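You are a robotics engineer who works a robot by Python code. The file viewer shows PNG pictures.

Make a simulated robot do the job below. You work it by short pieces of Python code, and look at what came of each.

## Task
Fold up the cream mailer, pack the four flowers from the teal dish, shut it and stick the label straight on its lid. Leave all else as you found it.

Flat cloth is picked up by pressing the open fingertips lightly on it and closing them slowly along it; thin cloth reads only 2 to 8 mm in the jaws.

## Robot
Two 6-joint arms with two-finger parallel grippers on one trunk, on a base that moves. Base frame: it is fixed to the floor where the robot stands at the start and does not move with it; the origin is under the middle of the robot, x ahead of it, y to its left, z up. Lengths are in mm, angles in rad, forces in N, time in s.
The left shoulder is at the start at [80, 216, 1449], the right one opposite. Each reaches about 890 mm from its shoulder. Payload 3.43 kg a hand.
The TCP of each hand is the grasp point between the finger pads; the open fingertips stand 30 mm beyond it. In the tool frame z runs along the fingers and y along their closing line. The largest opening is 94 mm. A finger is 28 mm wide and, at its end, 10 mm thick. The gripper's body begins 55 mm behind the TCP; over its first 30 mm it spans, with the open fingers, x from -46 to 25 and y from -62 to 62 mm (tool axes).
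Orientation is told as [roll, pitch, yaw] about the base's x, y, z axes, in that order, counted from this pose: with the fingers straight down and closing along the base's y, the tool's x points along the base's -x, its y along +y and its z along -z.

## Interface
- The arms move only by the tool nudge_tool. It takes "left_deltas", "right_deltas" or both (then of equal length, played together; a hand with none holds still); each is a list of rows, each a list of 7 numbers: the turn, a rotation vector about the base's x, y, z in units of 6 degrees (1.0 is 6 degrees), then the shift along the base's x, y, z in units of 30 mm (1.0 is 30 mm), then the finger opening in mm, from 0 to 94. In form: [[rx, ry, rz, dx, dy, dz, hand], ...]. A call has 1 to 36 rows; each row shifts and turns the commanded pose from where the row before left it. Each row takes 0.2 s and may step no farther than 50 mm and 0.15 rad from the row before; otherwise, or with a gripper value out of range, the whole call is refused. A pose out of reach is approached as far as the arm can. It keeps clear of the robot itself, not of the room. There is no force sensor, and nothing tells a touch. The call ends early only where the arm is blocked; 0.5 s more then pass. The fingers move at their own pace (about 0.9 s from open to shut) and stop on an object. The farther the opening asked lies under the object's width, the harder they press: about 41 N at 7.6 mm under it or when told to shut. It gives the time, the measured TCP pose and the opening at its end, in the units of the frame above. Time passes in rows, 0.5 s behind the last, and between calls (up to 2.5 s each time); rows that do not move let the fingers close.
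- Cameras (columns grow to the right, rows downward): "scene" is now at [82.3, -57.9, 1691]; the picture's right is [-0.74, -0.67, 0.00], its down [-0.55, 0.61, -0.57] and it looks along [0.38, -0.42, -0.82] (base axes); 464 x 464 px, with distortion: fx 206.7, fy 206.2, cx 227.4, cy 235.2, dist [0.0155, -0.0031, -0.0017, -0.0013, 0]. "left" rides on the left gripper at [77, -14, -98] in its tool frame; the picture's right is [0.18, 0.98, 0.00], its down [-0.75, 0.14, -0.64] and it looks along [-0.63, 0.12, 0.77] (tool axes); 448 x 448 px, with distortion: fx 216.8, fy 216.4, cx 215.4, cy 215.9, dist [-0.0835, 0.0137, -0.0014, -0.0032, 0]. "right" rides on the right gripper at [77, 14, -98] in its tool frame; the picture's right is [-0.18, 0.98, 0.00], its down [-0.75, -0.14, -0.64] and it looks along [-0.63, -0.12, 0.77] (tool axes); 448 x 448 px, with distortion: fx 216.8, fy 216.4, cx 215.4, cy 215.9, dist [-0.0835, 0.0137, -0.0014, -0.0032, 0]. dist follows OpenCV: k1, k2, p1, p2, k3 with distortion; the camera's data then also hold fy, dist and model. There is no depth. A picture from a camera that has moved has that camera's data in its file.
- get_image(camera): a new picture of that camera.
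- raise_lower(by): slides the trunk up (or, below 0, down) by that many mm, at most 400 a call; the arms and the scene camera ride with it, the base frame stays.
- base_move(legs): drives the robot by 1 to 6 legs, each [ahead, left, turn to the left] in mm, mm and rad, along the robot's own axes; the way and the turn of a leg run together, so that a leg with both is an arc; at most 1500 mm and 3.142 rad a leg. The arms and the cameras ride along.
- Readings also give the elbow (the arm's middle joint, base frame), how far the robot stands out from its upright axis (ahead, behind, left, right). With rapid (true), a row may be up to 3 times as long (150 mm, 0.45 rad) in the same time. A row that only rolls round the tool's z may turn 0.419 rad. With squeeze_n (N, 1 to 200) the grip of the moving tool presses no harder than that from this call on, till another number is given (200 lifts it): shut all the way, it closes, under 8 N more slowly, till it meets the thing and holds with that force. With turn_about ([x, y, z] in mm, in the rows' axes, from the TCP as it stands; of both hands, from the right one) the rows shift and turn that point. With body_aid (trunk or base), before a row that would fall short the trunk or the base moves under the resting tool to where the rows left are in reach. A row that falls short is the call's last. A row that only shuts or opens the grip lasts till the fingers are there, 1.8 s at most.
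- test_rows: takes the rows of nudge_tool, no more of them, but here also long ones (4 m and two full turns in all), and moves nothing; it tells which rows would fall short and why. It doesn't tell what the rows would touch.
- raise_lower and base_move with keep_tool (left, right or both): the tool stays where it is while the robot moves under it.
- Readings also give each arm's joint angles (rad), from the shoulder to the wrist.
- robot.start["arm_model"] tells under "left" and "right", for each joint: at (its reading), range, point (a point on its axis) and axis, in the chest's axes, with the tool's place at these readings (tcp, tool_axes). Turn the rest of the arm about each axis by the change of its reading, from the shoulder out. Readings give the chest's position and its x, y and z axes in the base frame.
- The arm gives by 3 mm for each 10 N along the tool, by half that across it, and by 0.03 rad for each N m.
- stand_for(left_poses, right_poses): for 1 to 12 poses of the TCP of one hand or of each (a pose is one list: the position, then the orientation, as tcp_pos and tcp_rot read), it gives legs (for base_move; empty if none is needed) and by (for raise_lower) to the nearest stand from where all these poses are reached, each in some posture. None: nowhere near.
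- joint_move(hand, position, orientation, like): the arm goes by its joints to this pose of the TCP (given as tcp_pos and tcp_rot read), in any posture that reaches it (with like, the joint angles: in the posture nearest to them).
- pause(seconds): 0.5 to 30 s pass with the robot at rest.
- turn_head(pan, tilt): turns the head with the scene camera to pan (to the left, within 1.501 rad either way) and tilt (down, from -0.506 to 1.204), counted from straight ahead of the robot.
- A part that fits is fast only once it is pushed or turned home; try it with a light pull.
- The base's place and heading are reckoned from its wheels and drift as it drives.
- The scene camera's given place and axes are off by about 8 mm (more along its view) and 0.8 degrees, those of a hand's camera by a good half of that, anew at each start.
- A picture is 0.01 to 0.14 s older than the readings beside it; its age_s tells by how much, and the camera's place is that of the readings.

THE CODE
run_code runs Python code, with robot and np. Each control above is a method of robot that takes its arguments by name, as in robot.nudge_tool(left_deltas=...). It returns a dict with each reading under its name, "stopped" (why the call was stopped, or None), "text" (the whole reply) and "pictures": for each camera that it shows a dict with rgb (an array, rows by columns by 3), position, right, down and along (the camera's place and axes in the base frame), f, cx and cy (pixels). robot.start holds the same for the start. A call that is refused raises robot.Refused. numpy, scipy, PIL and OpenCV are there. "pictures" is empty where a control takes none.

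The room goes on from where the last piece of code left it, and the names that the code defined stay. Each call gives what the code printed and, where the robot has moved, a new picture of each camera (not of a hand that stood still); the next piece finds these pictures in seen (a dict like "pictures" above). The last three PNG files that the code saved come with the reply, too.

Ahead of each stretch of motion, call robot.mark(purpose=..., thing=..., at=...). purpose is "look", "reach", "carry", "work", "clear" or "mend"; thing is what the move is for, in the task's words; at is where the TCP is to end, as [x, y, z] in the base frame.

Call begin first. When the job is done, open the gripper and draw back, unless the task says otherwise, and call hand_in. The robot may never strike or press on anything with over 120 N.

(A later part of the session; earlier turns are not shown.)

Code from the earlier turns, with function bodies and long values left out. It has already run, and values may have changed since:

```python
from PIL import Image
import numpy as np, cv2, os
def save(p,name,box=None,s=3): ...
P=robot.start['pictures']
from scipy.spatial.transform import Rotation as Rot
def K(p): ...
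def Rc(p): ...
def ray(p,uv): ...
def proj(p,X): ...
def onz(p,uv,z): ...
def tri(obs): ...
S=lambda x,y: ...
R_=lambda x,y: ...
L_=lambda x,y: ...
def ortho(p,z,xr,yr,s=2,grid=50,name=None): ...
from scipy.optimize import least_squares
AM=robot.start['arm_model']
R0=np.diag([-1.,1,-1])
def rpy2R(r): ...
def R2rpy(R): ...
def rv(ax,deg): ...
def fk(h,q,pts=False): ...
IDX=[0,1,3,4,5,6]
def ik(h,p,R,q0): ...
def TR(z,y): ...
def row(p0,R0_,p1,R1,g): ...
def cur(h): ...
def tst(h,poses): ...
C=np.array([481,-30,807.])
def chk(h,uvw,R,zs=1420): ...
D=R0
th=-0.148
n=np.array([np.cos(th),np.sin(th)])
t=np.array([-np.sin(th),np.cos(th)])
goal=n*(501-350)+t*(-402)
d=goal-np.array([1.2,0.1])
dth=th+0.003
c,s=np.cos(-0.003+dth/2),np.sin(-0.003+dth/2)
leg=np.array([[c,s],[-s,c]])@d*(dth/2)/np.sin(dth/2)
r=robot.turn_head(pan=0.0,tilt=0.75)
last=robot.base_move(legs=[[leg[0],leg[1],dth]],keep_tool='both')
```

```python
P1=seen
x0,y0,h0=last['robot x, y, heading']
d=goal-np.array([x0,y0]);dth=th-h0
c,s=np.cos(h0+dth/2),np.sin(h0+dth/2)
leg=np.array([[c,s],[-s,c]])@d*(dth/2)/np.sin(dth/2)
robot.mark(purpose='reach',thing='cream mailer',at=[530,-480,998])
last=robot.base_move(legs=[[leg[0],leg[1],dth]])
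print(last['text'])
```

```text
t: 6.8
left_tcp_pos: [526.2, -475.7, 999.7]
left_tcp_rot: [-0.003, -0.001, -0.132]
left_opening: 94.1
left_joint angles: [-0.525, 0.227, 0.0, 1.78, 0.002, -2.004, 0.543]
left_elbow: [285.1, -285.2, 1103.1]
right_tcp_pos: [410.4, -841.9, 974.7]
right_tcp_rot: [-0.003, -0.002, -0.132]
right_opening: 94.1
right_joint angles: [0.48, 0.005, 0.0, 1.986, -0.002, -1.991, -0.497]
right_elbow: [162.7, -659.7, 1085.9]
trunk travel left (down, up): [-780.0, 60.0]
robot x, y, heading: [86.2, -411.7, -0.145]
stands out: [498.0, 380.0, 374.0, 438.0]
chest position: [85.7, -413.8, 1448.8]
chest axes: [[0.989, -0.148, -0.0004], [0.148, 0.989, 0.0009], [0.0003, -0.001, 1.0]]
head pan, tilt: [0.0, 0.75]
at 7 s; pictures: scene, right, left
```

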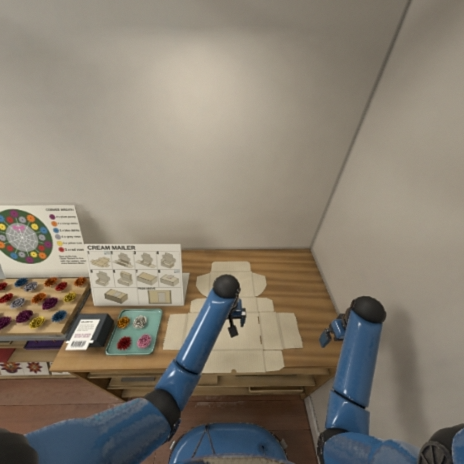

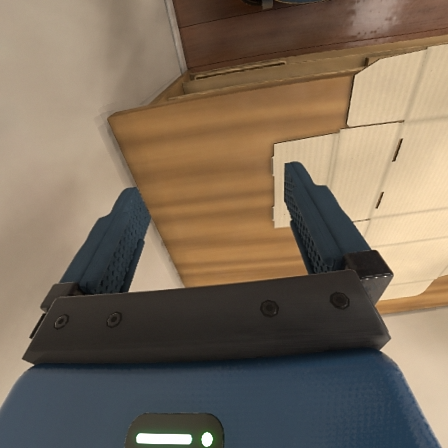

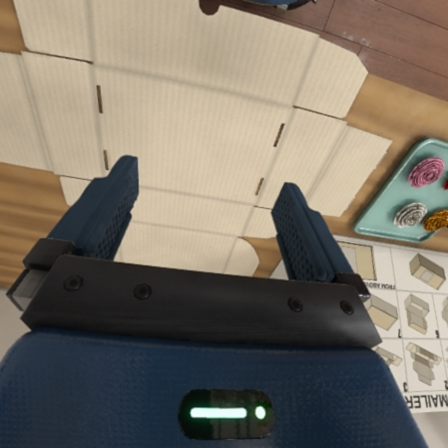

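```python
P2=seen
BX=dict(o=np.array([574.,-518,807]),a=-0.152)
def RB(B=None): B=B or BX; return rv([0,0,1],np.degrees(B['a']))
def W(uvw,B=None): B=B or BX; return np.array(uvw,float)@RB(B).T+B['o']
def Bc(X,B=None): B=B or BX; return (np.array(X,float)-B['o'])@RB(B)
def samp(p,pts,shape):
    c=(pts-p['position'])@Rc(p)
    x=c[:,0]/c[:,2];y=c[:,1]/c[:,2];k1,k2,p1,p2,k3=p['dist'];r2=x*x+y*y
    f=1+k1*r2+k2*r2*r2
    u=(x*f+2*p1*x*y+p2*(r2+2*x*x))*p['f']+p['cx'];v=(y*f+p1*(r2+2*y*y)+2*p2*x*y)*p['fy']+p['cy']
    bad=(c[:,2]<=0)|(r2>4.5);u[bad]=-10
    return np.ascontiguousarray(cv2.remap(p['rgb'],u.reshape(shape).astype(np.float32),v.reshape(shape).astype(np.float32),cv2.INTER_CUBIC))
def orthoB(p,w,ur,vr,s=2,grid=50,name=None,B=None):
    us=np.arange(ur[1],ur[0],-1/s);vs=np.arange(vr[1],vr[0],-1/s)
    V,U=np.meshgrid(vs,us)
    im=samp(p,W(np.stack([U.ravel(),V.ravel(),np.full(U.size,w)],1),B),U.shape)
    if grid:
        for gx in range(int(np.ceil(ur[0]/grid)*grid),int(ur[1]),grid):
            r=int((ur[1]-gx)*s);cv2.putText(im,str(gx),(2,r-2),0,.45,(255,0,0),1)
            for gy in range(int(np.ceil(vr[0]/grid)*grid),int(vr[1]),grid):
                cc=int((vr[1]-gy)*s);cv2.drawMarker(im,(cc,r),(0,0,255),cv2.MARKER_CROSS,7,1)
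        for gy in range(int(np.ceil(vr[0]/grid)*grid),int(vr[1]),grid):
            cc=int((vr[1]-gy)*s);cv2.putText(im,str(gy),(cc-15,12),0,.45,(255,0,0),1)
    if name: Image.fromarray(im).save(name)
    return im
orthoB(P2['left'],0,(-200,300),(-350,350),2,name='a.png')
orthoB(P2['right'],0,(-200,400),(-500,200),2,name='b.png')
orthoB(P2['scene'],0,(-200,450),(-500,700),1.25,name='c.png');
```

```text
at 7 s; pictures: a.png, b.png, c.png
```

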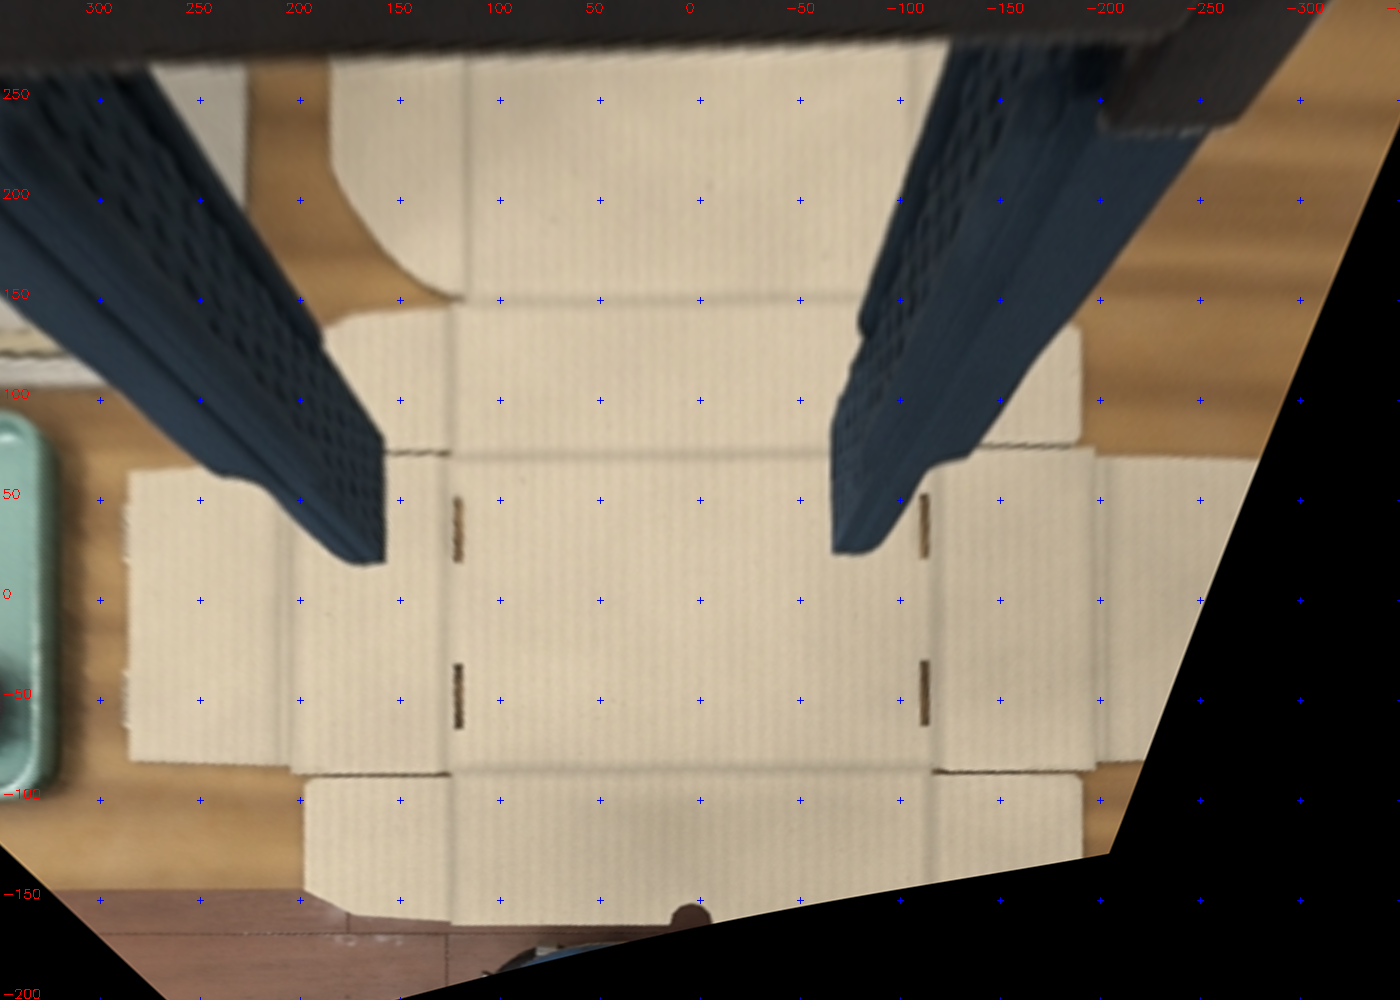

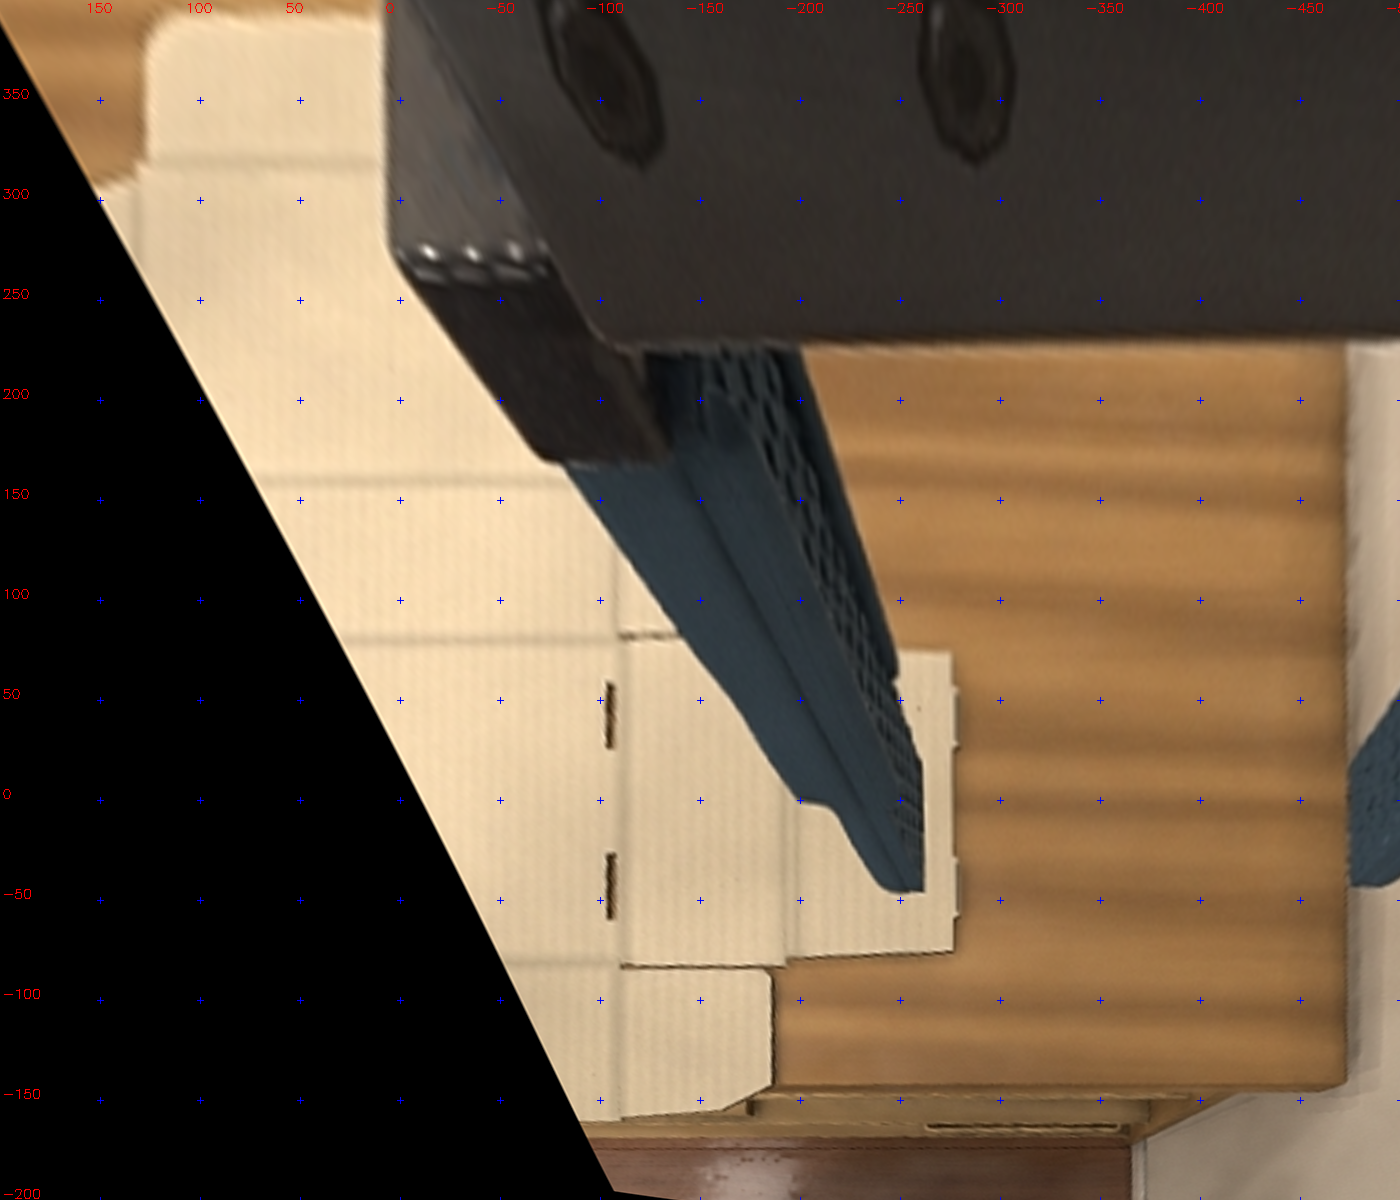

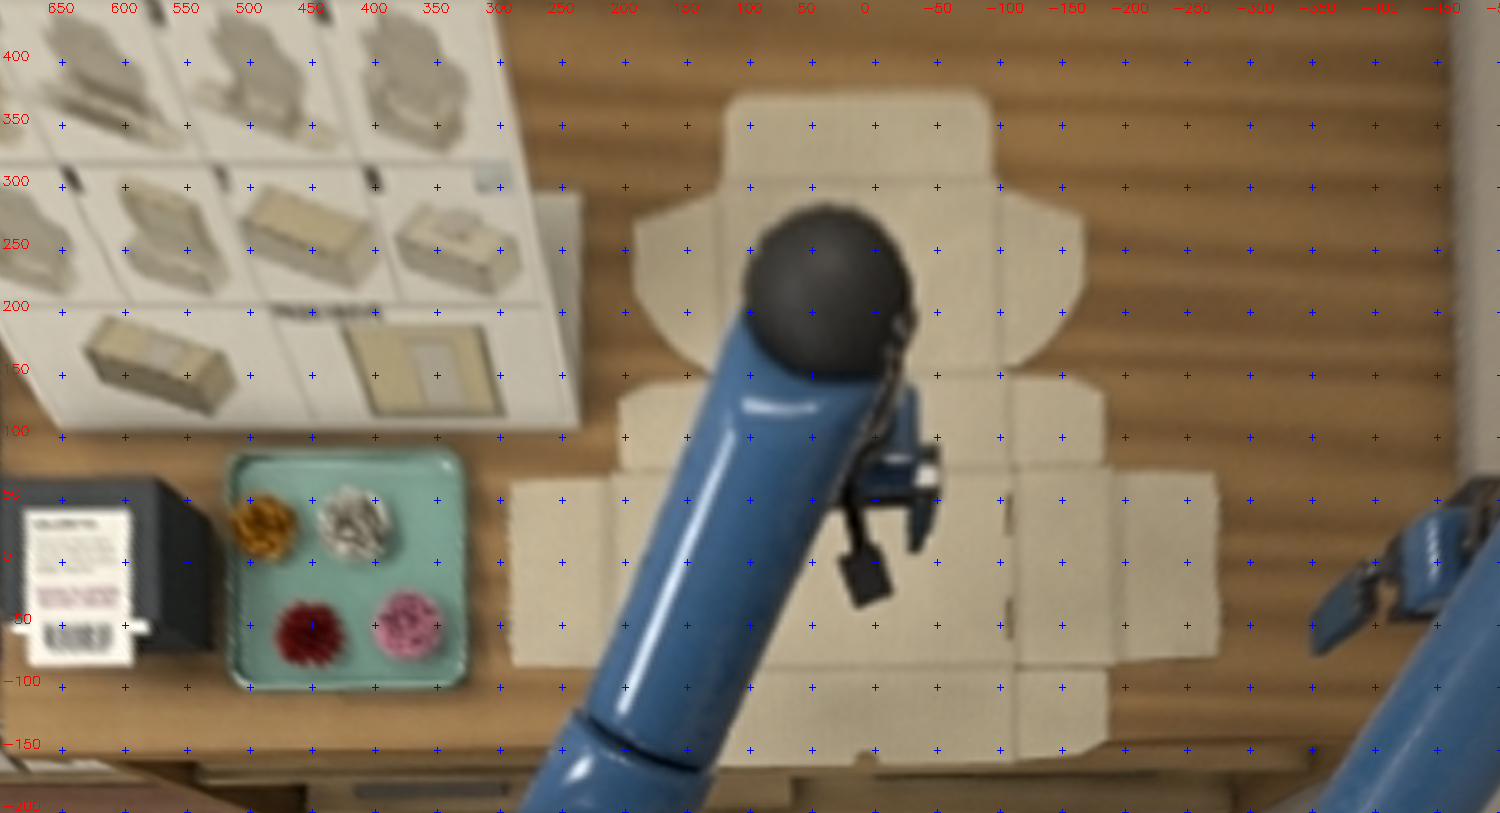

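```python
def camtool(st,h):
    p=st['pictures'][h] if h in st.get('pictures',{}) else None
    return p
def rel(p,pos,rot):
    R=rpy2R(rot);return R.T@(p['position']-np.array(pos)),R.T@Rc(p)
for h in ('left','right'):
    print(h,rel(P[h],robot.start[h+'_tcp_pos'],robot.start[h+'_tcp_rot']))
    print(h,rel(P2[h],last[h+'_tcp_pos'],last[h+'_tcp_rot']))
def overlay(p,pts,name,box=None,s=4,segs=None):
    im=Image.fromarray(p['rgb'])
    box=box or (0,0,im.width,im.height)
    im=im.crop(box);im=np.array(im.resize((int(im.width*s),int(im.height*s)),Image.BICUBIC))
    f=lambda X:(proj(p,X)+.5-np.array(box[:2]))*s-.5
    if pts is not None and len(pts):
        for q in f(pts): cv2.drawMarker(im,(int(round(q[0])),int(round(q[1]))),(255,0,0),cv2.MARKER_CROSS,9,1)
    for a,b in (segs or []):
        X=np.linspace(a,b,12);c=(X-p['position'])@Rc(p)
        ok=(c[:,2]>5)&(np.hypot(c[:,0],c[:,1])<2*c[:,2])
        if ok.sum()>1: cv2.polylines(im,[(f(X[ok])*16).round().astype(np.int32)],False,(0,255,0),1,cv2.LINE_AA,4)
    if name: Image.fromarray(im).save(name)
    return im
for h,nm in (('left','a.png'),('right','b.png')):
    p,R=cur(h)
    pts=[p+R@np.array([x,y,z]) for x in(14,-14) for y in (47,-47,57,-57) for z in (30,0)]
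    overlay(P2[h],pts,nm,(20,140,400,310),4)
```

```text
left (array([ 75.92580999, -12.44704489, -99.06357782]), array([[ 1.82636009e-01, -7.55010222e-01, -6.29764760e-01],
       [ 9.83180144e-01,  1.39635356e-01,  1.17723285e-01],
       [-9.44857167e-04, -6.40672718e-01,  7.67813503e-01]]))
left (array([ 75.79951004, -15.2105359 , -97.13065363]), array([[ 1.83660141e-01, -7.53495416e-01, -6.31279344e-01],
       [ 9.82989797e-01,  1.40854581e-01,  1.17860286e-01],
       [ 1.11402365e-04, -6.42187391e-01,  7.66547678e-01]]))
right (array([ 76.32980898,  14.2471713 , -98.87637923]), array([[-1.82854221e-01, -7.53343238e-01, -6.31694784e-01],
       [ 9.83139855e-01, -1.40505713e-01, -1.17022090e-01],
       [-5.98925883e-04, -6.42442302e-01,  7.66333824e-01]]))
right (array([  77.04669687,   13.95388869, -100.99661129]), array([[-0.18468389, -0.75487692, -0.62932718],
       [ 0.98279713, -0.14269312, -0.11725387],
       [-0.00128842, -0.64015585,  0.76824399]]))
at 7 s; pictures: a.png, b.png
```

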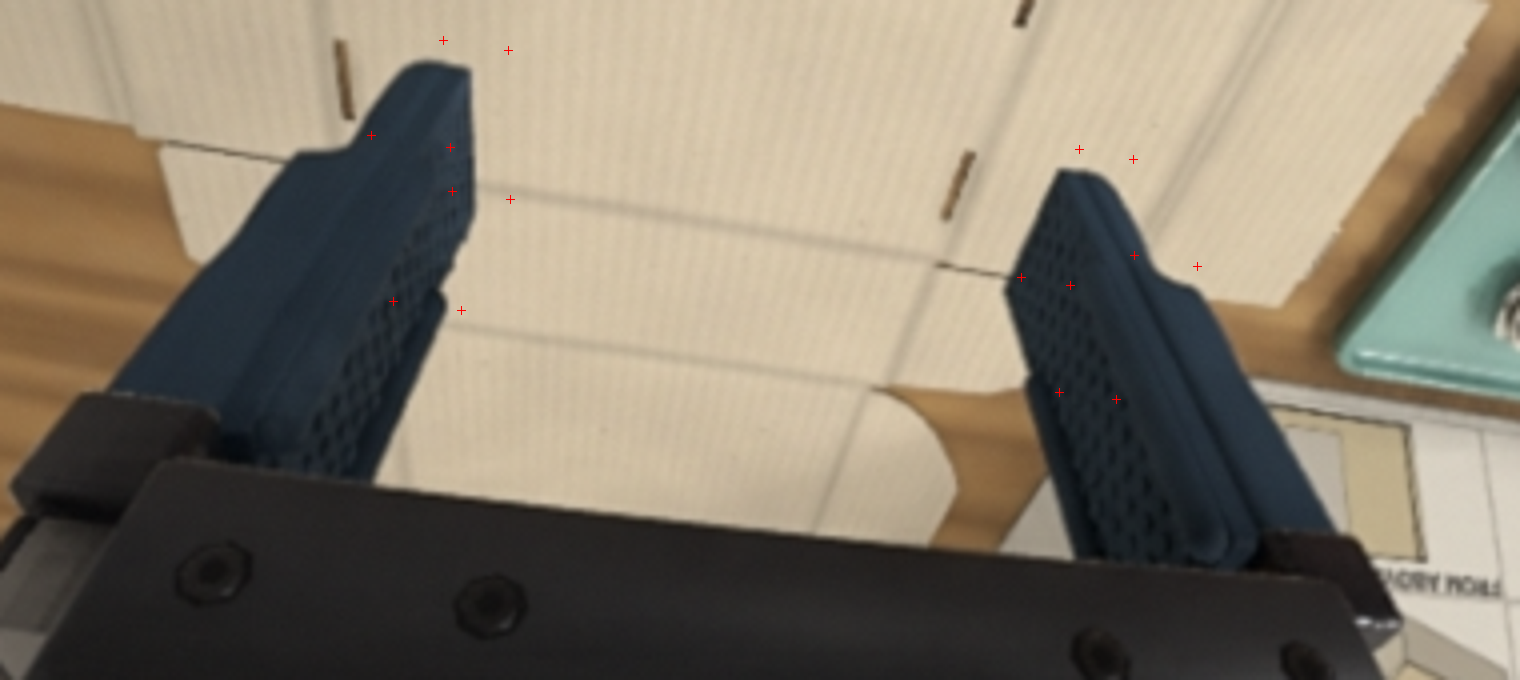

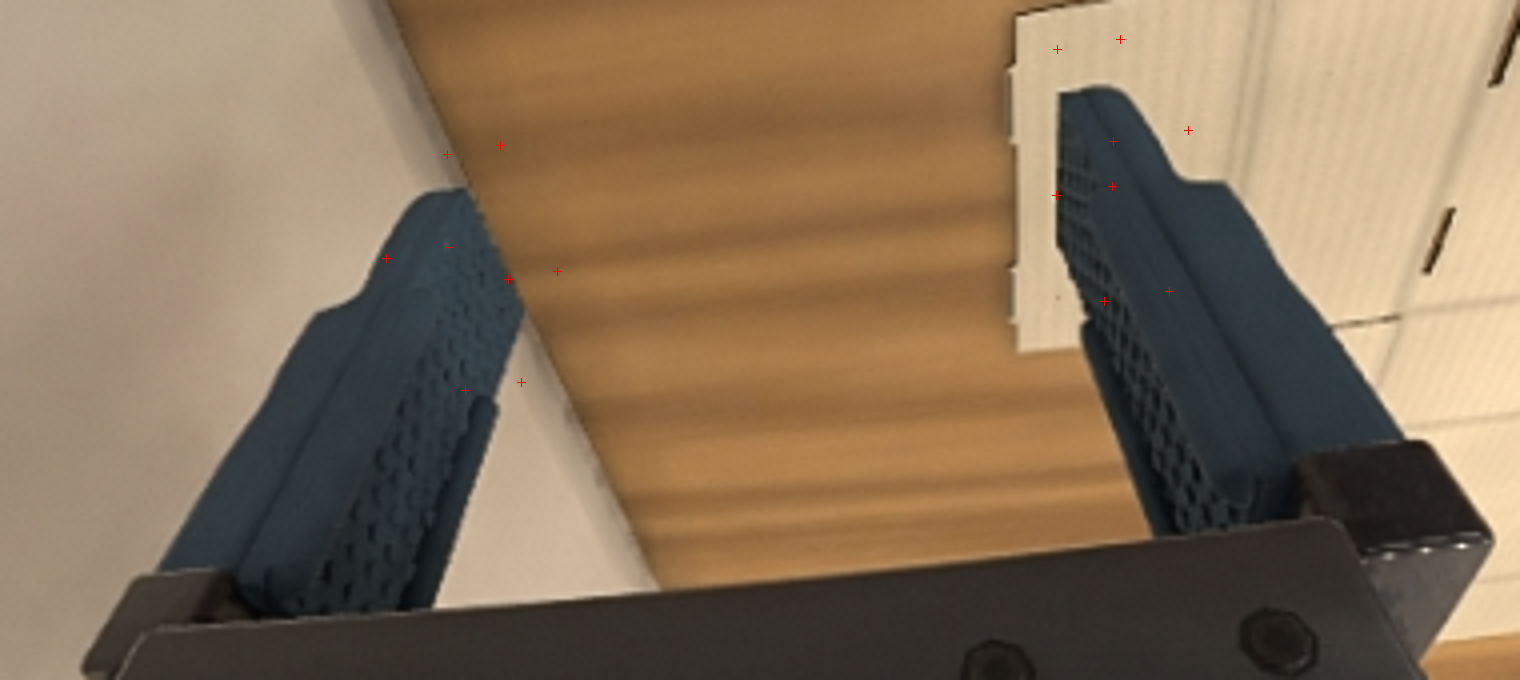

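```python
import copy
obs=[]
def addB(p,cam,stand,name,col,rw,ur1,vr1,s):
    obs.append((p,cam,stand,name,proj(p,W([ur1-rw/s,vr1-col/s,0]))[0]))
def addW(p,cam,stand,name,col,rw,x1,y1,s):
    obs.append((p,cam,stand,name,proj(p,[x1-rw/s,y1-col/s,808])[0]))
for nme,c_,r_ in [('slotLF',458,696.5),('slotLB',458,530),('slotRF',924,693),('slotRB',924,525.5),('tipLF',129,761),('tipLB',129,471),('outLF',292,773),('earL',304,890),('fwL',452,925),('notch',691,904),('outRF',1095,769),('outRB',1094,448),('lidL',465,299)]:
    addB(P2['left'],'left',2,nme,c_,r_,300,350,2)
for nme,c_,r_ in [('slotRF',610,886),('slotRB',610,715),('tipRF',954,952),('tipRB',951,652),('outRF',786,965),('earR',772,1084),('fwR',621,1121)]:
    addB(P2['right'],'right',2,nme,c_,r_,400,200,2)
for nme,c_,r_ in [('slotLF',590,496),('slotLB',616,328),('tipLF',247,509),('outLB',457,225),('earL',405,666),('fwL',549,723),('fwR',1026,797),('notch',789,741),('tipRF',1375,681),('tipRB',1420,390),('outRF',1212,668),('earR',1180,785)]:
    addW(P['right'],'right',0,nme,c_,r_,800,-100,2)
for nme,c_,r_ in [('tipLF',951,719),('outLF',1112,757),('outLB',1157,436),('earL',1109,874),('lidL',1362,303)]:
    addW(P['left'],'left',0,nme,c_,r_,900,250,2)
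for nme,c_,r_ in [('tipLF',512,666),('tipLB',512,480),('tipRF',1220,656),('tipRB',1218,474),('slotRF',1009,619),('slotRB',1009,514),('earR',1108,740),('notch',865,753)]:
    addB(P2['scene'],'scene',2,nme,c_,r_,450,700,1.25)
fing={'left':[((1,-47),(469,68)),((-1,-47),(474,215)),((1,47),(1060,170)),((-1,47),(1006,288))],
      'right':[((1,-47),(467,189)),((-1,-47),(524,312)),((1,47),(1059,94)),((-1,47),(1058,243))]}
def nomcam(h):
    sg=1 if h=='left' else -1
    r=np.array([.184*sg,.983,0]);a=np.array([-.6305,.1178*sg,.7672]);a/=np.linalg.norm(a);r-=a*(r@a);r/=np.linalg.norm(r)
    q=dict(P[h]);q.update(position=np.array([77,-14.*sg,-98]),right=r,down=np.cross(a,r),along=a);return q
def corr(p,d):
    q=dict(p);R=Rc(p);q['position']=p['position']+R@d[:3];R2=R@Rot.from_rotvec(d[3:]).as_matrix()
    q['right'],q['down'],q['along']=R2.T;return q
G0=dict(su=41.5,sv=116.5,tu=73,tv=281,ou=80,ov=200,eu=140,ev=194,fu=157,fv=120,nu=147,lu=156,lv=113)
def feat(nm,G):
    sv=1 if 'L' in nm else -1;su=-1 if nm.endswith('F') else 1
    if nm.startswith('slot'): return [su*G['su'],sv*G['sv'],0]
    if nm.startswith('tip'): return [su*G['tu'],sv*G['tv'],0]
    if nm.startswith('out'): return [su*G['ou'],sv*G['ov'],0]
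    if nm.startswith('ear'): return [-G['eu'],sv*G['ev'],0]
    if nm.startswith('fw'): return [-G['fu'],sv*G['fv'],0]
    if nm=='notch': return [-G['nu'],0,0]
    if nm=='lidL': return [G['lu'],G['lv'],0]
def unpack(x):
    D={'left':x[0:6],'right':x[6:12],'scene':x[12:18]}
    B2=dict(o=np.array([x[18],x[19],x[20]]),a=x[21]);B0=dict(o=np.array([x[22],x[23],x[20]]),a=x[24])
    return D,B2,B0,dict(zip(G0,x[27:])),x[25],x[26]
def res(x):
    D,B2,B0,G,fw,fz=unpack(x);r=[]
    for p,cam,st,nm,uv in obs:
        r+=list((proj(corr(p,D[cam]),W(feat(nm,G),B2 if st==2 else B0))[0]-uv)/0.6)
    for h in fing:
        q=corr(nomcam(h),D[h])
        for (sx,y),(a,b) in fing[h]:
            r+=list((proj(q,[sx*fw,y,fz])[0]-[(a+.5)/4-.5+20,(b+.5)/4-.5+140])/0.6)
    for cam,sp,sr in (('left',3,.005),('right',3,.005),('scene',6,.009)):
        r+=list(D[cam][:3]/sp)+list(D[cam][3:]/sr)
    r+=[(fw-14)/1,(fz-30)/1]
    return np.array(r)
x0=np.r_[np.zeros(18),574,-514,807,-.15,574,-518,-.15,14,30,list(G0.values())]
sol=least_squares(res,x0,x_scale=np.r_[([1]*3+[.003]*3)*3,1,1,1,.003,1,1,.003,np.ones(15)])
DC,B2,B0,G,fw,fz=unpack(sol.x)
np.set_printoptions(precision=3,suppress=True,linewidth=160)
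print(DC,B2,B0,{k:round(v,1) for k,v in G.items()},fw,fz,np.sqrt(np.mean(sol.fun**2)))
print(np.sqrt(np.diag(np.linalg.inv(sol.jac.T@sol.jac)))[:27])
print(sol.fun.round(1))
```

```text
{'left': array([ 2.256, -2.039,  4.059, -0.   ,  0.005,  0.005]), 'right': array([ 3.246, -6.002,  6.163,  0.002, -0.002, -0.005]), 'scene': array([ 0.416,  1.007,  1.386, -0.002,  0.002,  0.007])} {'o': array([ 570.21 , -508.154,  801.504]), 'a': np.float64(-0.14946439775699305)} {'o': array([ 573.284, -513.73 ,  801.504]), 'a': np.float64(-0.14564777246343055)} {'su': np.float64(41.9), 'sv': np.float64(116.3), 'tu': np.float64(73.6), 'tv': np.float64(283.7), 'ou': np.float64(80.3), 'ov': np.float64(201.6), 'eu': np.float64(139.2), 'ev': np.float64(194.7), 'fu': np.float64(156.8), 'fv': np.float64(120.0), 'nu': np.float64(146.7), 'lu': np.float64(158.5), 'lv': np.float64(112.6)} 13.346138753138632 28.497413218068363 0.6513536005475661
[0.386 0.734 0.83  0.003 0.002 0.002 0.386 0.716 0.823 0.003 0.002 0.002 4.826 4.723 3.707 0.005 0.005 0.004 0.76  0.53  1.18  0.002 0.888 0.79  0.002 0.166
 0.901]
[-0.6 -0.1 -0.2  0.1  0.7 -0.6  0.8 -0.4  0.3  0.1  0.3  0.7  1.  -0.1 -0.1 -0.4 -0.3 -0.1  0.  -0.2  0.2 -0.8  0.2 -0.1 -0.1  0.5 -1.2  0.1 -0.8 -0.1  0.8
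  0.3 -0.8  0.  -0.   0.3 -0.1 -0.1  0.3  1.  -0.1 -0.   0.3 -0.1  0.8  0.2  0.5  0.   0.4 -0.6  0.2 -1.2 -0.3 -0.1 -1.2  0.3  0.1  0.   0.7  0.4  0.1 -0.7
  0.4  0.2 -0.6  0.4 -0.1  1.4 -1.4 -0.4 -0.1  0.8  0.2 -0.6  0.2 -0.7 -0.5  0.3 -0.3  0.4 -0.2 -0.1  0.3  0.3 -0.   0.4  0.2  0.1  0.3 -0.5  0.4  0.6  0.8
 -0.3 -0.5 -1.5 -0.9  1.2 -0.8  0.5  0.6  0.9  0.5  0.2 -0.1 -1.9  0.8 -0.7  1.4 -0.1  0.9  1.   1.1 -2.   2.1  0.4 -0.4 -1.   0.1  0.2  0.2 -0.2  0.2  0.8
 -0.7 -1.5]
at 7 s; pictures: none, as the robot has not moved
```

```python
BX=dict(o=B2['o'].copy(),a=float(B2['a']))
def cc(pics,k): return corr(pics[k],DC[k])
q=corr(nomcam('left'),DC['left'])
for a,b in [(469,68),(410,68),(352,147),(297,155),(235,243),(200,268),(110,388)]:
    o,d=ray(q,((a+.5)/4-.5+20,(b+.5)/4-.5+140));print((o+d*(13-o[0])/d[0]).round(1))
from scipy.spatial.transform import Slerp
def tcp_from_cam(p,h):
    q=nomcam(h);R=Rc(p)@Rc(q).T;return p['position']-R@q['position'],R
for h in('left','right'): 
    a,b=tcp_from_cam(P2[h],h);print(h,a,R2rpy(b),last[h+'_tcp_pos'],last[h+'_tcp_rot'],tcp_from_cam(P[h],h)[0])
def chest():
    return np.array(last['chest position']),np.array(last['chest axes']).T
for h in('left','right'):
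    cp,cR=chest()
    for RR in (cR,cR.T): 
        a,b=fk(h,last[h+'_joint angles']);print(h,cp+RR@a)
```

```text
[ 13.  -47.5  29.6]
[ 13.  -55.4  26.7]
[ 13.  -55.2   3.3]
[ 13.  -60.7  -0.3]
[ 13.  -59.7 -18.8]
[ 13.  -61.1 -23.6]
[ 13.  -60.6 -41.1]
left [ 527.331 -477.065  998.915] [-0.003 -0.002 -0.132] [526.2, -475.7, 999.7] [-0.003, -0.001, -0.132] [459.175 -50.35  998.688]
right [ 410.205 -841.839  977.569] [-0.002 -0.001 -0.133] [410.4, -841.9, 974.7] [-0.003, -0.002, -0.132] [ 392.422 -428.359  977.683]
left [ 525.811 -475.202  999.672]
left [ 524.945 -344.469  999.976]
right [ 410.503 -840.824  977.135]
right [ 521.742 -727.869  978.116]
at 7 s; pictures: none, as the robot has not moved
```

```python
from scipy.interpolate import PchipInterpolator
def meas(h,pics=None):
    cp,cR=chest();a,b=fk(h,last[h+'_joint angles']);ps=[np.array(last[h+'_tcp_pos']),cp+cR@a]
    if pics and h in pics: ps.append(tcp_from_cam(pics[h],h)[0])
    return np.mean(ps,0),rpy2R(last[h+'_tcp_rot'])
CMD={h:[*meas(h,P2),94.] for h in('left','right')}
def ang(Ra,Rb): return np.linalg.norm(Rot.from_matrix(Ra@Rb.T).as_rotvec())
class Tj:
    "row poses, given in the box frame"
    def __init__(s,h):
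        s.h=h;p,R,g=CMD[h];s.L=[(Bc(p),RB().T@R,g)]
    @property
    def p(s): return s.L[-1][0].copy()
    @property
    def R(s): return s.L[-1][1].copy()
    @property
    def g(s): return s.L[-1][2]
    def __len__(s): return len(s.L)-1
    def add(s,p,R=None,g=None):
        s.L.append((np.array(p,float),s.R if R is None else R,s.g if g is None else float(g)));return s
    def to(s,p=None,R=None,g=None,v=35,w=.13,n=None):
        p0,R0_,g0=s.L[-1];p=p0 if p is None else np.array(p,float);R=R0_ if R is None else R
        n=n or max(1,int(np.ceil(max(np.linalg.norm(p-p0)/v,ang(R,R0_)/w)-1e-6)))
        sl=Slerp([0,1],Rot.from_matrix([R0_,R]))
        for i in range(1,n+1): s.add(p0+(p-p0)*i/n,sl(i/n).as_matrix(),g)
        return s
    def via(s,wps,v=40,w=.135):
        "smooth path through waypoints (p,R,g); g is set from the start of the leg"
        ps=[s.p];Rs=[s.R];gs=[s.g];ts=[0]
        for wp in wps:
            wp=list(wp)+[None]*(4-len(wp))
            p=np.array(wp[0],float);R=Rs[-1] if wp[1] is None else wp[1]
            ts.append(ts[-1]+max(np.linalg.norm(p-ps[-1])/(wp[3] or v),ang(R,Rs[-1])/w,.3));ps.append(p);Rs.append(R);gs.append(gs[-1] if wp[2] is None else wp[2])
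        f=PchipInterpolator(ts,np.array(ps));sl=Slerp(ts,Rot.from_matrix(Rs));n=int(np.ceil(ts[-1]))
        while True:
            tt=np.linspace(0,ts[-1],n+1)
            if np.linalg.norm(np.diff(f(tt),axis=0),axis=1).max()<49: break
            n+=1
        for t_ in tt[1:]: s.add(f(t_),sl(min(t_,ts[-1])).as_matrix(),gs[min(np.searchsorted(ts,t_-1e-9),len(gs)-1)])
        return s
    def wait(s,n,g=None):
        for i in range(n): s.add(s.p,None,g)
        return s
    def until(s,n): return s.wait(max(0,n-len(s)))
    def rows(s):
        return [[float(x) for x in row(W(a[0]),RB()@a[1],W(b[0]),RB()@b[1],b[2])] for a,b in zip(s.L[:-1],s.L[1:])]
def handpts(p,R,g):
    pts=[]
    for sg in(1,-1):
        for z,t_ in((30,10),(15,10),(0,14),(-20,14),(-40,16)):
            for x in(-14,14):
                for y in(g/2,g/2+t_): pts.append([x,sg*y,z])
    for z in(-55,-85):
        for x in(-46,-10,25):
            for y in(-62,-31,0,31,62): pts.append([x,y,z])
    for z in(-110,-135):
        for x in(-46,0,40):
            for y in(-50,0,50): pts.append([x,y,z])
    for x in(60,100):
        for y in(-35,0,35):
            for z in(-85,-125): pts.append([x,y,z])
    for z in(-165,-205):
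        for a in range(8): pts.append([48*np.cos(a*np.pi/4),48*np.sin(a*np.pi/4),z])
    return np.array(pts)@R.T+p
from scipy.spatial.distance import cdist
def check(*T,test=True,verbose=False):
    n=max(len(t) for t in T)
    for t in T: t.until(n)
    cp,cR=chest();print('rows',n)
    for t in T:
        q=last[t.h+'_joint angles'];worst=0;mj=0;qs=[];wv=[]
        for p,R,g in t.L:
            q2,e=ik(t.h,cR.T@(W(p)-cp),cR.T@RB()@R,q);worst=max(worst,e);mj=max(mj,np.abs(q2-q).max());q=q2;qs.append(q)
            PP=fk(t.h,q,True)[2];wv.append(min(Bc(cp+cR@PP[3])[1],Bc(cp+cR@PP[5])[1]))
            if verbose: print(t.h,p.round(),round(e,1),q[IDX].round(2))
        rw=np.array(t.rows());qs=np.array(qs)
        print(t.h,'ik err %.1f maxdq %.2f q6 %.2f..%.2f q7 %.2f..%.2f elbow min %.2f step %.0f %.3f  minv(wrist/elbow) %.0f'%(worst,mj,qs[:,5].min(),qs[:,5].max(),qs[:,6].min(),qs[:,6].max(),qs[:,3].min(),30*np.linalg.norm(rw[:,3:6],axis=1).max(),np.radians(6)*np.linalg.norm(rw[:,:3],axis=1).max(),min(wv)),'low %.1f'%min(handpts(*x)[:,2].min() for x in t.L))
    A={t.h:t.L for t in T}
    for h in('left','right'):
        if h not in A: A[h]=Tj(h).wait(n).L
    ds=[cdist(handpts(*a),handpts(*b)).min() for a,b in zip(A['left'],A['right'])]
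    print('hand gap %.0f at row %d'%(min(ds),int(np.argmin(ds))))
    if test: print(robot.test_rows(**{t.h+'_deltas':t.rows()[:36] for t in T})['text'])
def run(*T,**kw):
    global last
    n=max(len(t) for t in T)
    for t in T: t.until(n)
    k=int(np.ceil(n/36));cuts=np.linspace(0,n,k+1).round().astype(int)
    for a,b in zip(cuts[:-1],cuts[1:]):
        last=robot.nudge_tool(**{t.h+'_deltas':t.rows()[a:b] for t in T},**kw)
        for t in T: p,R,g=t.L[b];CMD[t.h]=[W(p),RB()@R,g]
        if last['stopped']: print('STOPPED',last['stopped'],last['text']);break
    status()
    return last
def status():
    print('t',last['t'],'chest z',last['chest position'][2])
    for h in('left','right'):
        p,R=meas(h,last.get('pictures'))
        print(h,'at',Bc(p).round(1),'dev',(Bc(p)-Bc(CMD[h][0])).round(1),'rot dev',(RB().T@Rot.from_matrix(R@CMD[h][1].T).as_rotvec()).round(3),'open',last[h+'_opening'])
def O(yaw=0,tu=0,tv=0):
    "fingers down, turned by yaw, then pointing tu deg toward +u and tv deg toward +v"
    return rv([1,0,0],tv)@rv([0,1,0],-tu)@rv([0,0,1],yaw)@R0
print('table edge',[Bc(onz(cc(P2,'left'),uv,799.5)).round(1) for uv in [(368,73),(440,106)]],Bc(onz(cc(P2,'right'),(200,100),799.5)))
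def fwpose(th,g=45,v=50,d=14):
    tau=max(0,min(40,90-th));R=O(-90,tau);a=np.radians(th)
    e=np.array([-np.cos(a),0,np.sin(a)]);nrm=np.array([-np.sin(a),0,-np.cos(a)])
    c=np.array([-79,v,-1])+nrm*1
    tip=c+e*77.5+R[:,2]*d if th<=90 else c+e*(77.5-d)
    return tip-30*R[:,2]+g/2*R[:,1],R
TL=Tj('left');TRr=Tj('right');print(TL.p,TRr.p)
p0,Rf=fwpose(0)
TL.via([([-150,50,90],O(-75,30),45),(p0+[-20,0,25],Rf),(p0+[-14,0,-4],Rf,None,15)])
TRr.via([([-10,-150,120],O(0,5),60),([30,-70,55],O(0,0)),([30,-70,28],None,None,8)])
TRr.L=TRr.L[:1]+[TRr.L[0]]*2+TRr.L[1:]
check(TL,TRr)
T2=copy.deepcopy(TL)
for th in range(0,116,8): T2.to(*fwpose(th))
check(T2)
```

```text
table edge [array([-138. ,  197.3,   -2. ]), array([-131.1,  320.9,   -2. ])] [-136.982 -364.812   -2.004]
[-48.065  25.29  197.925] [-108.417 -353.452  174.964]
rows 15
left ik err 0.0 maxdq 0.11 q6 -2.00..-1.02 q7 -0.39..0.54 elbow min 1.64 step 20 0.133  minv(wrist/elbow) 22 low -23.2
right ik err 0.0 maxdq 0.21 q6 -1.99..-1.42 q7 -0.50..0.27 elbow min 1.10 step 48 0.031  minv(wrist/elbow) -353 low -2.0
hand gap 74 at row 10
every row is in reach
rows 34
left ik err 0.0 maxdq 0.15 q6 -2.00..-1.00 q7 -1.11..0.54 elbow min 1.48 step 20 0.133  minv(wrist/elbow) 22 low -23.2
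hand gap 247 at row 3
every row is in reach
at 7 s; pictures: scene
```

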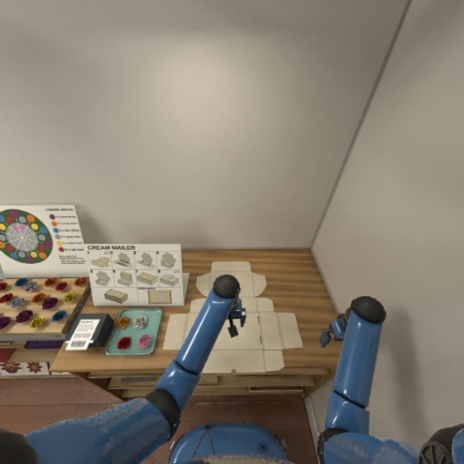

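```python
robot.mark(purpose='reach',thing='cream mailer front wall',at=W(TL.p).tolist())
run(TL,TRr);
```

```text
t 10.8 chest z 1448.3
left at [-164.2   50.3   21.5] dev [-0.7  0.3  0.8] rot dev [-0.003 -0.002 -0.002] open 45.4
right at [ 29.9 -70.2  31.6] dev [-0.1 -0.2  3.6] rot dev [-0.001 -0.001  0.002] open 59.9
at 11 s; pictures: scene, right, left
```

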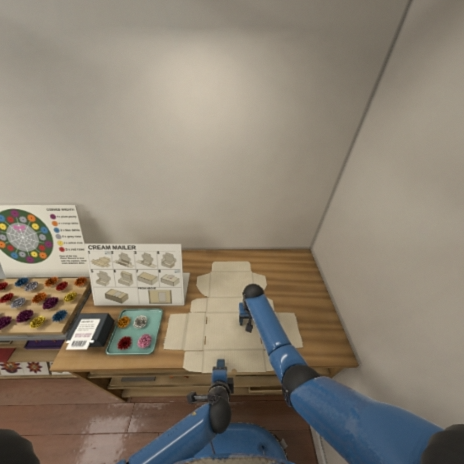

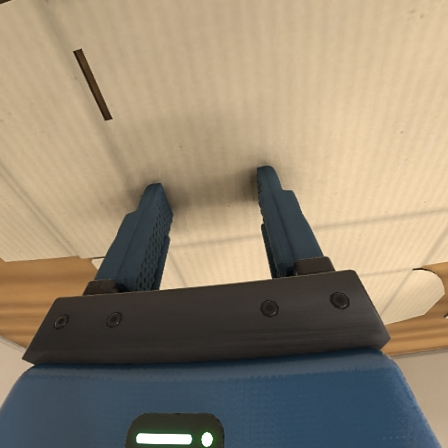

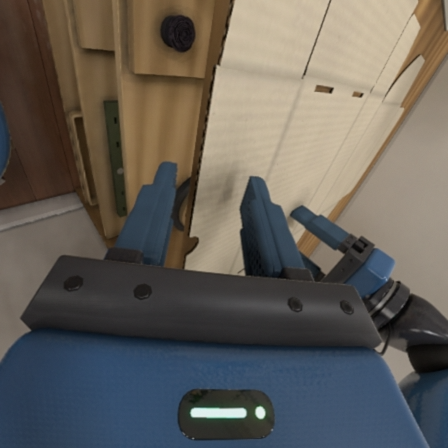

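```python
BX['o'][2]+=1.0
def boxmodel(fw=0,bw=0,eFL=0,eFR=0,eBL=0,eBR=0,sL=(0,0,0),sR=(0,0,0),lid=0,tuck=0,dL=0,dR=0,B=None):
    polys={}
    def hinge(T,p,ax,deg):
        R,t=T;Rr=rv(ax,deg);p=np.array(p,float);return R@Rr,R@(p-Rr@p)+t
    I=(np.eye(3),np.zeros(3))
    def put(nm,T,pts): polys[nm]=W(np.array([[a,b,0.] for a,b in pts])@T[0].T+T[1],B)
    put('base',I,[(-79,-122),(-79,122),(79,122),(79,-122)])
    F=hinge(I,[-79,0,0],[0,1,0],fw);put('fw',F,[(-79,-120),(-157,-120),(-157,120),(-79,120)])
    Bk=hinge(I,[79,0,0],[0,-1,0],bw);put('bw',Bk,[(79,-120),(157,-120),(157,120),(79,120)])
    Ld=hinge(Bk,[157,0,0],[0,-1,0],lid);put('lid',Ld,[(157,-113),(313,-113),(313,113),(157,113)])
    put('tuck',hinge(Ld,[313,0,0],[0,-1,0],tuck),[(313,-110),(370,-110),(383,-95),(383,95),(370,110),(313,110)])
    for sg,n,eF,eB,sd,df in((1,'L',eFL,eBL,sL,dL),(-1,'R',eFR,eBR,sR,dR)):
        put('eF'+n,hinge(F,[0,sg*120,0],[sg,0,0],eF),[(-82,sg*120),(-83,sg*194.5),(-139,sg*194.5),(-152,sg*170),(-155,sg*120)])
        put('eB'+n,hinge(Bk,[0,sg*120,0],[sg,0,0],eB),[(82,sg*120),(83,sg*194.5),(139,sg*194.5),(152,sg*170),(155,sg*120)])
        put('d'+n,hinge(Ld,[0,sg*113,0],[sg,0,0],df),[(159,sg*113),(168,sg*138),(190,sg*162),(225,sg*181),(288,sg*181),(311,sg*113)])
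        A=hinge(I,[0,sg*123,0],[sg,0,0],sd[0]);put('o'+n,A,[(-80,sg*123),(-80,sg*201.5),(80,sg*201.5),(80,sg*123)])
        A=hinge(A,[0,sg*201.5,0],[sg,0,0],sd[1]);A=hinge(A,[0,sg*208,0],[sg,0,0],sd[2])
        put('i'+n,A,[(-76,sg*208),(-73.6,sg*283.7),(73.6,sg*283.7),(76,sg*208)])
        for su in(1,-1): put('slot%d'%su+n,I,[(su*26,sg*114.5),(su*58,sg*114.5),(su*58,sg*118.3),(su*26,sg*118.3)])
    return polys
def show(cam,name,box=None,s=3,pics=None,pts=None,only=None,**st):
    pl=boxmodel(**st);segs=[(q[i],q[(i+1)%len(q)]) for k,q in pl.items() if (only is None or k in only) for i in range(len(q))]
    return overlay(cc(pics or seen,cam),None if pts is None else W(pts),name,box,s,segs)
P3=seen
show('left','a.png');show('right','b.png');show('scene','c.png',(130,230,380,420),5);
```

```text
at 11 s; pictures: a.png, b.png, c.png
```

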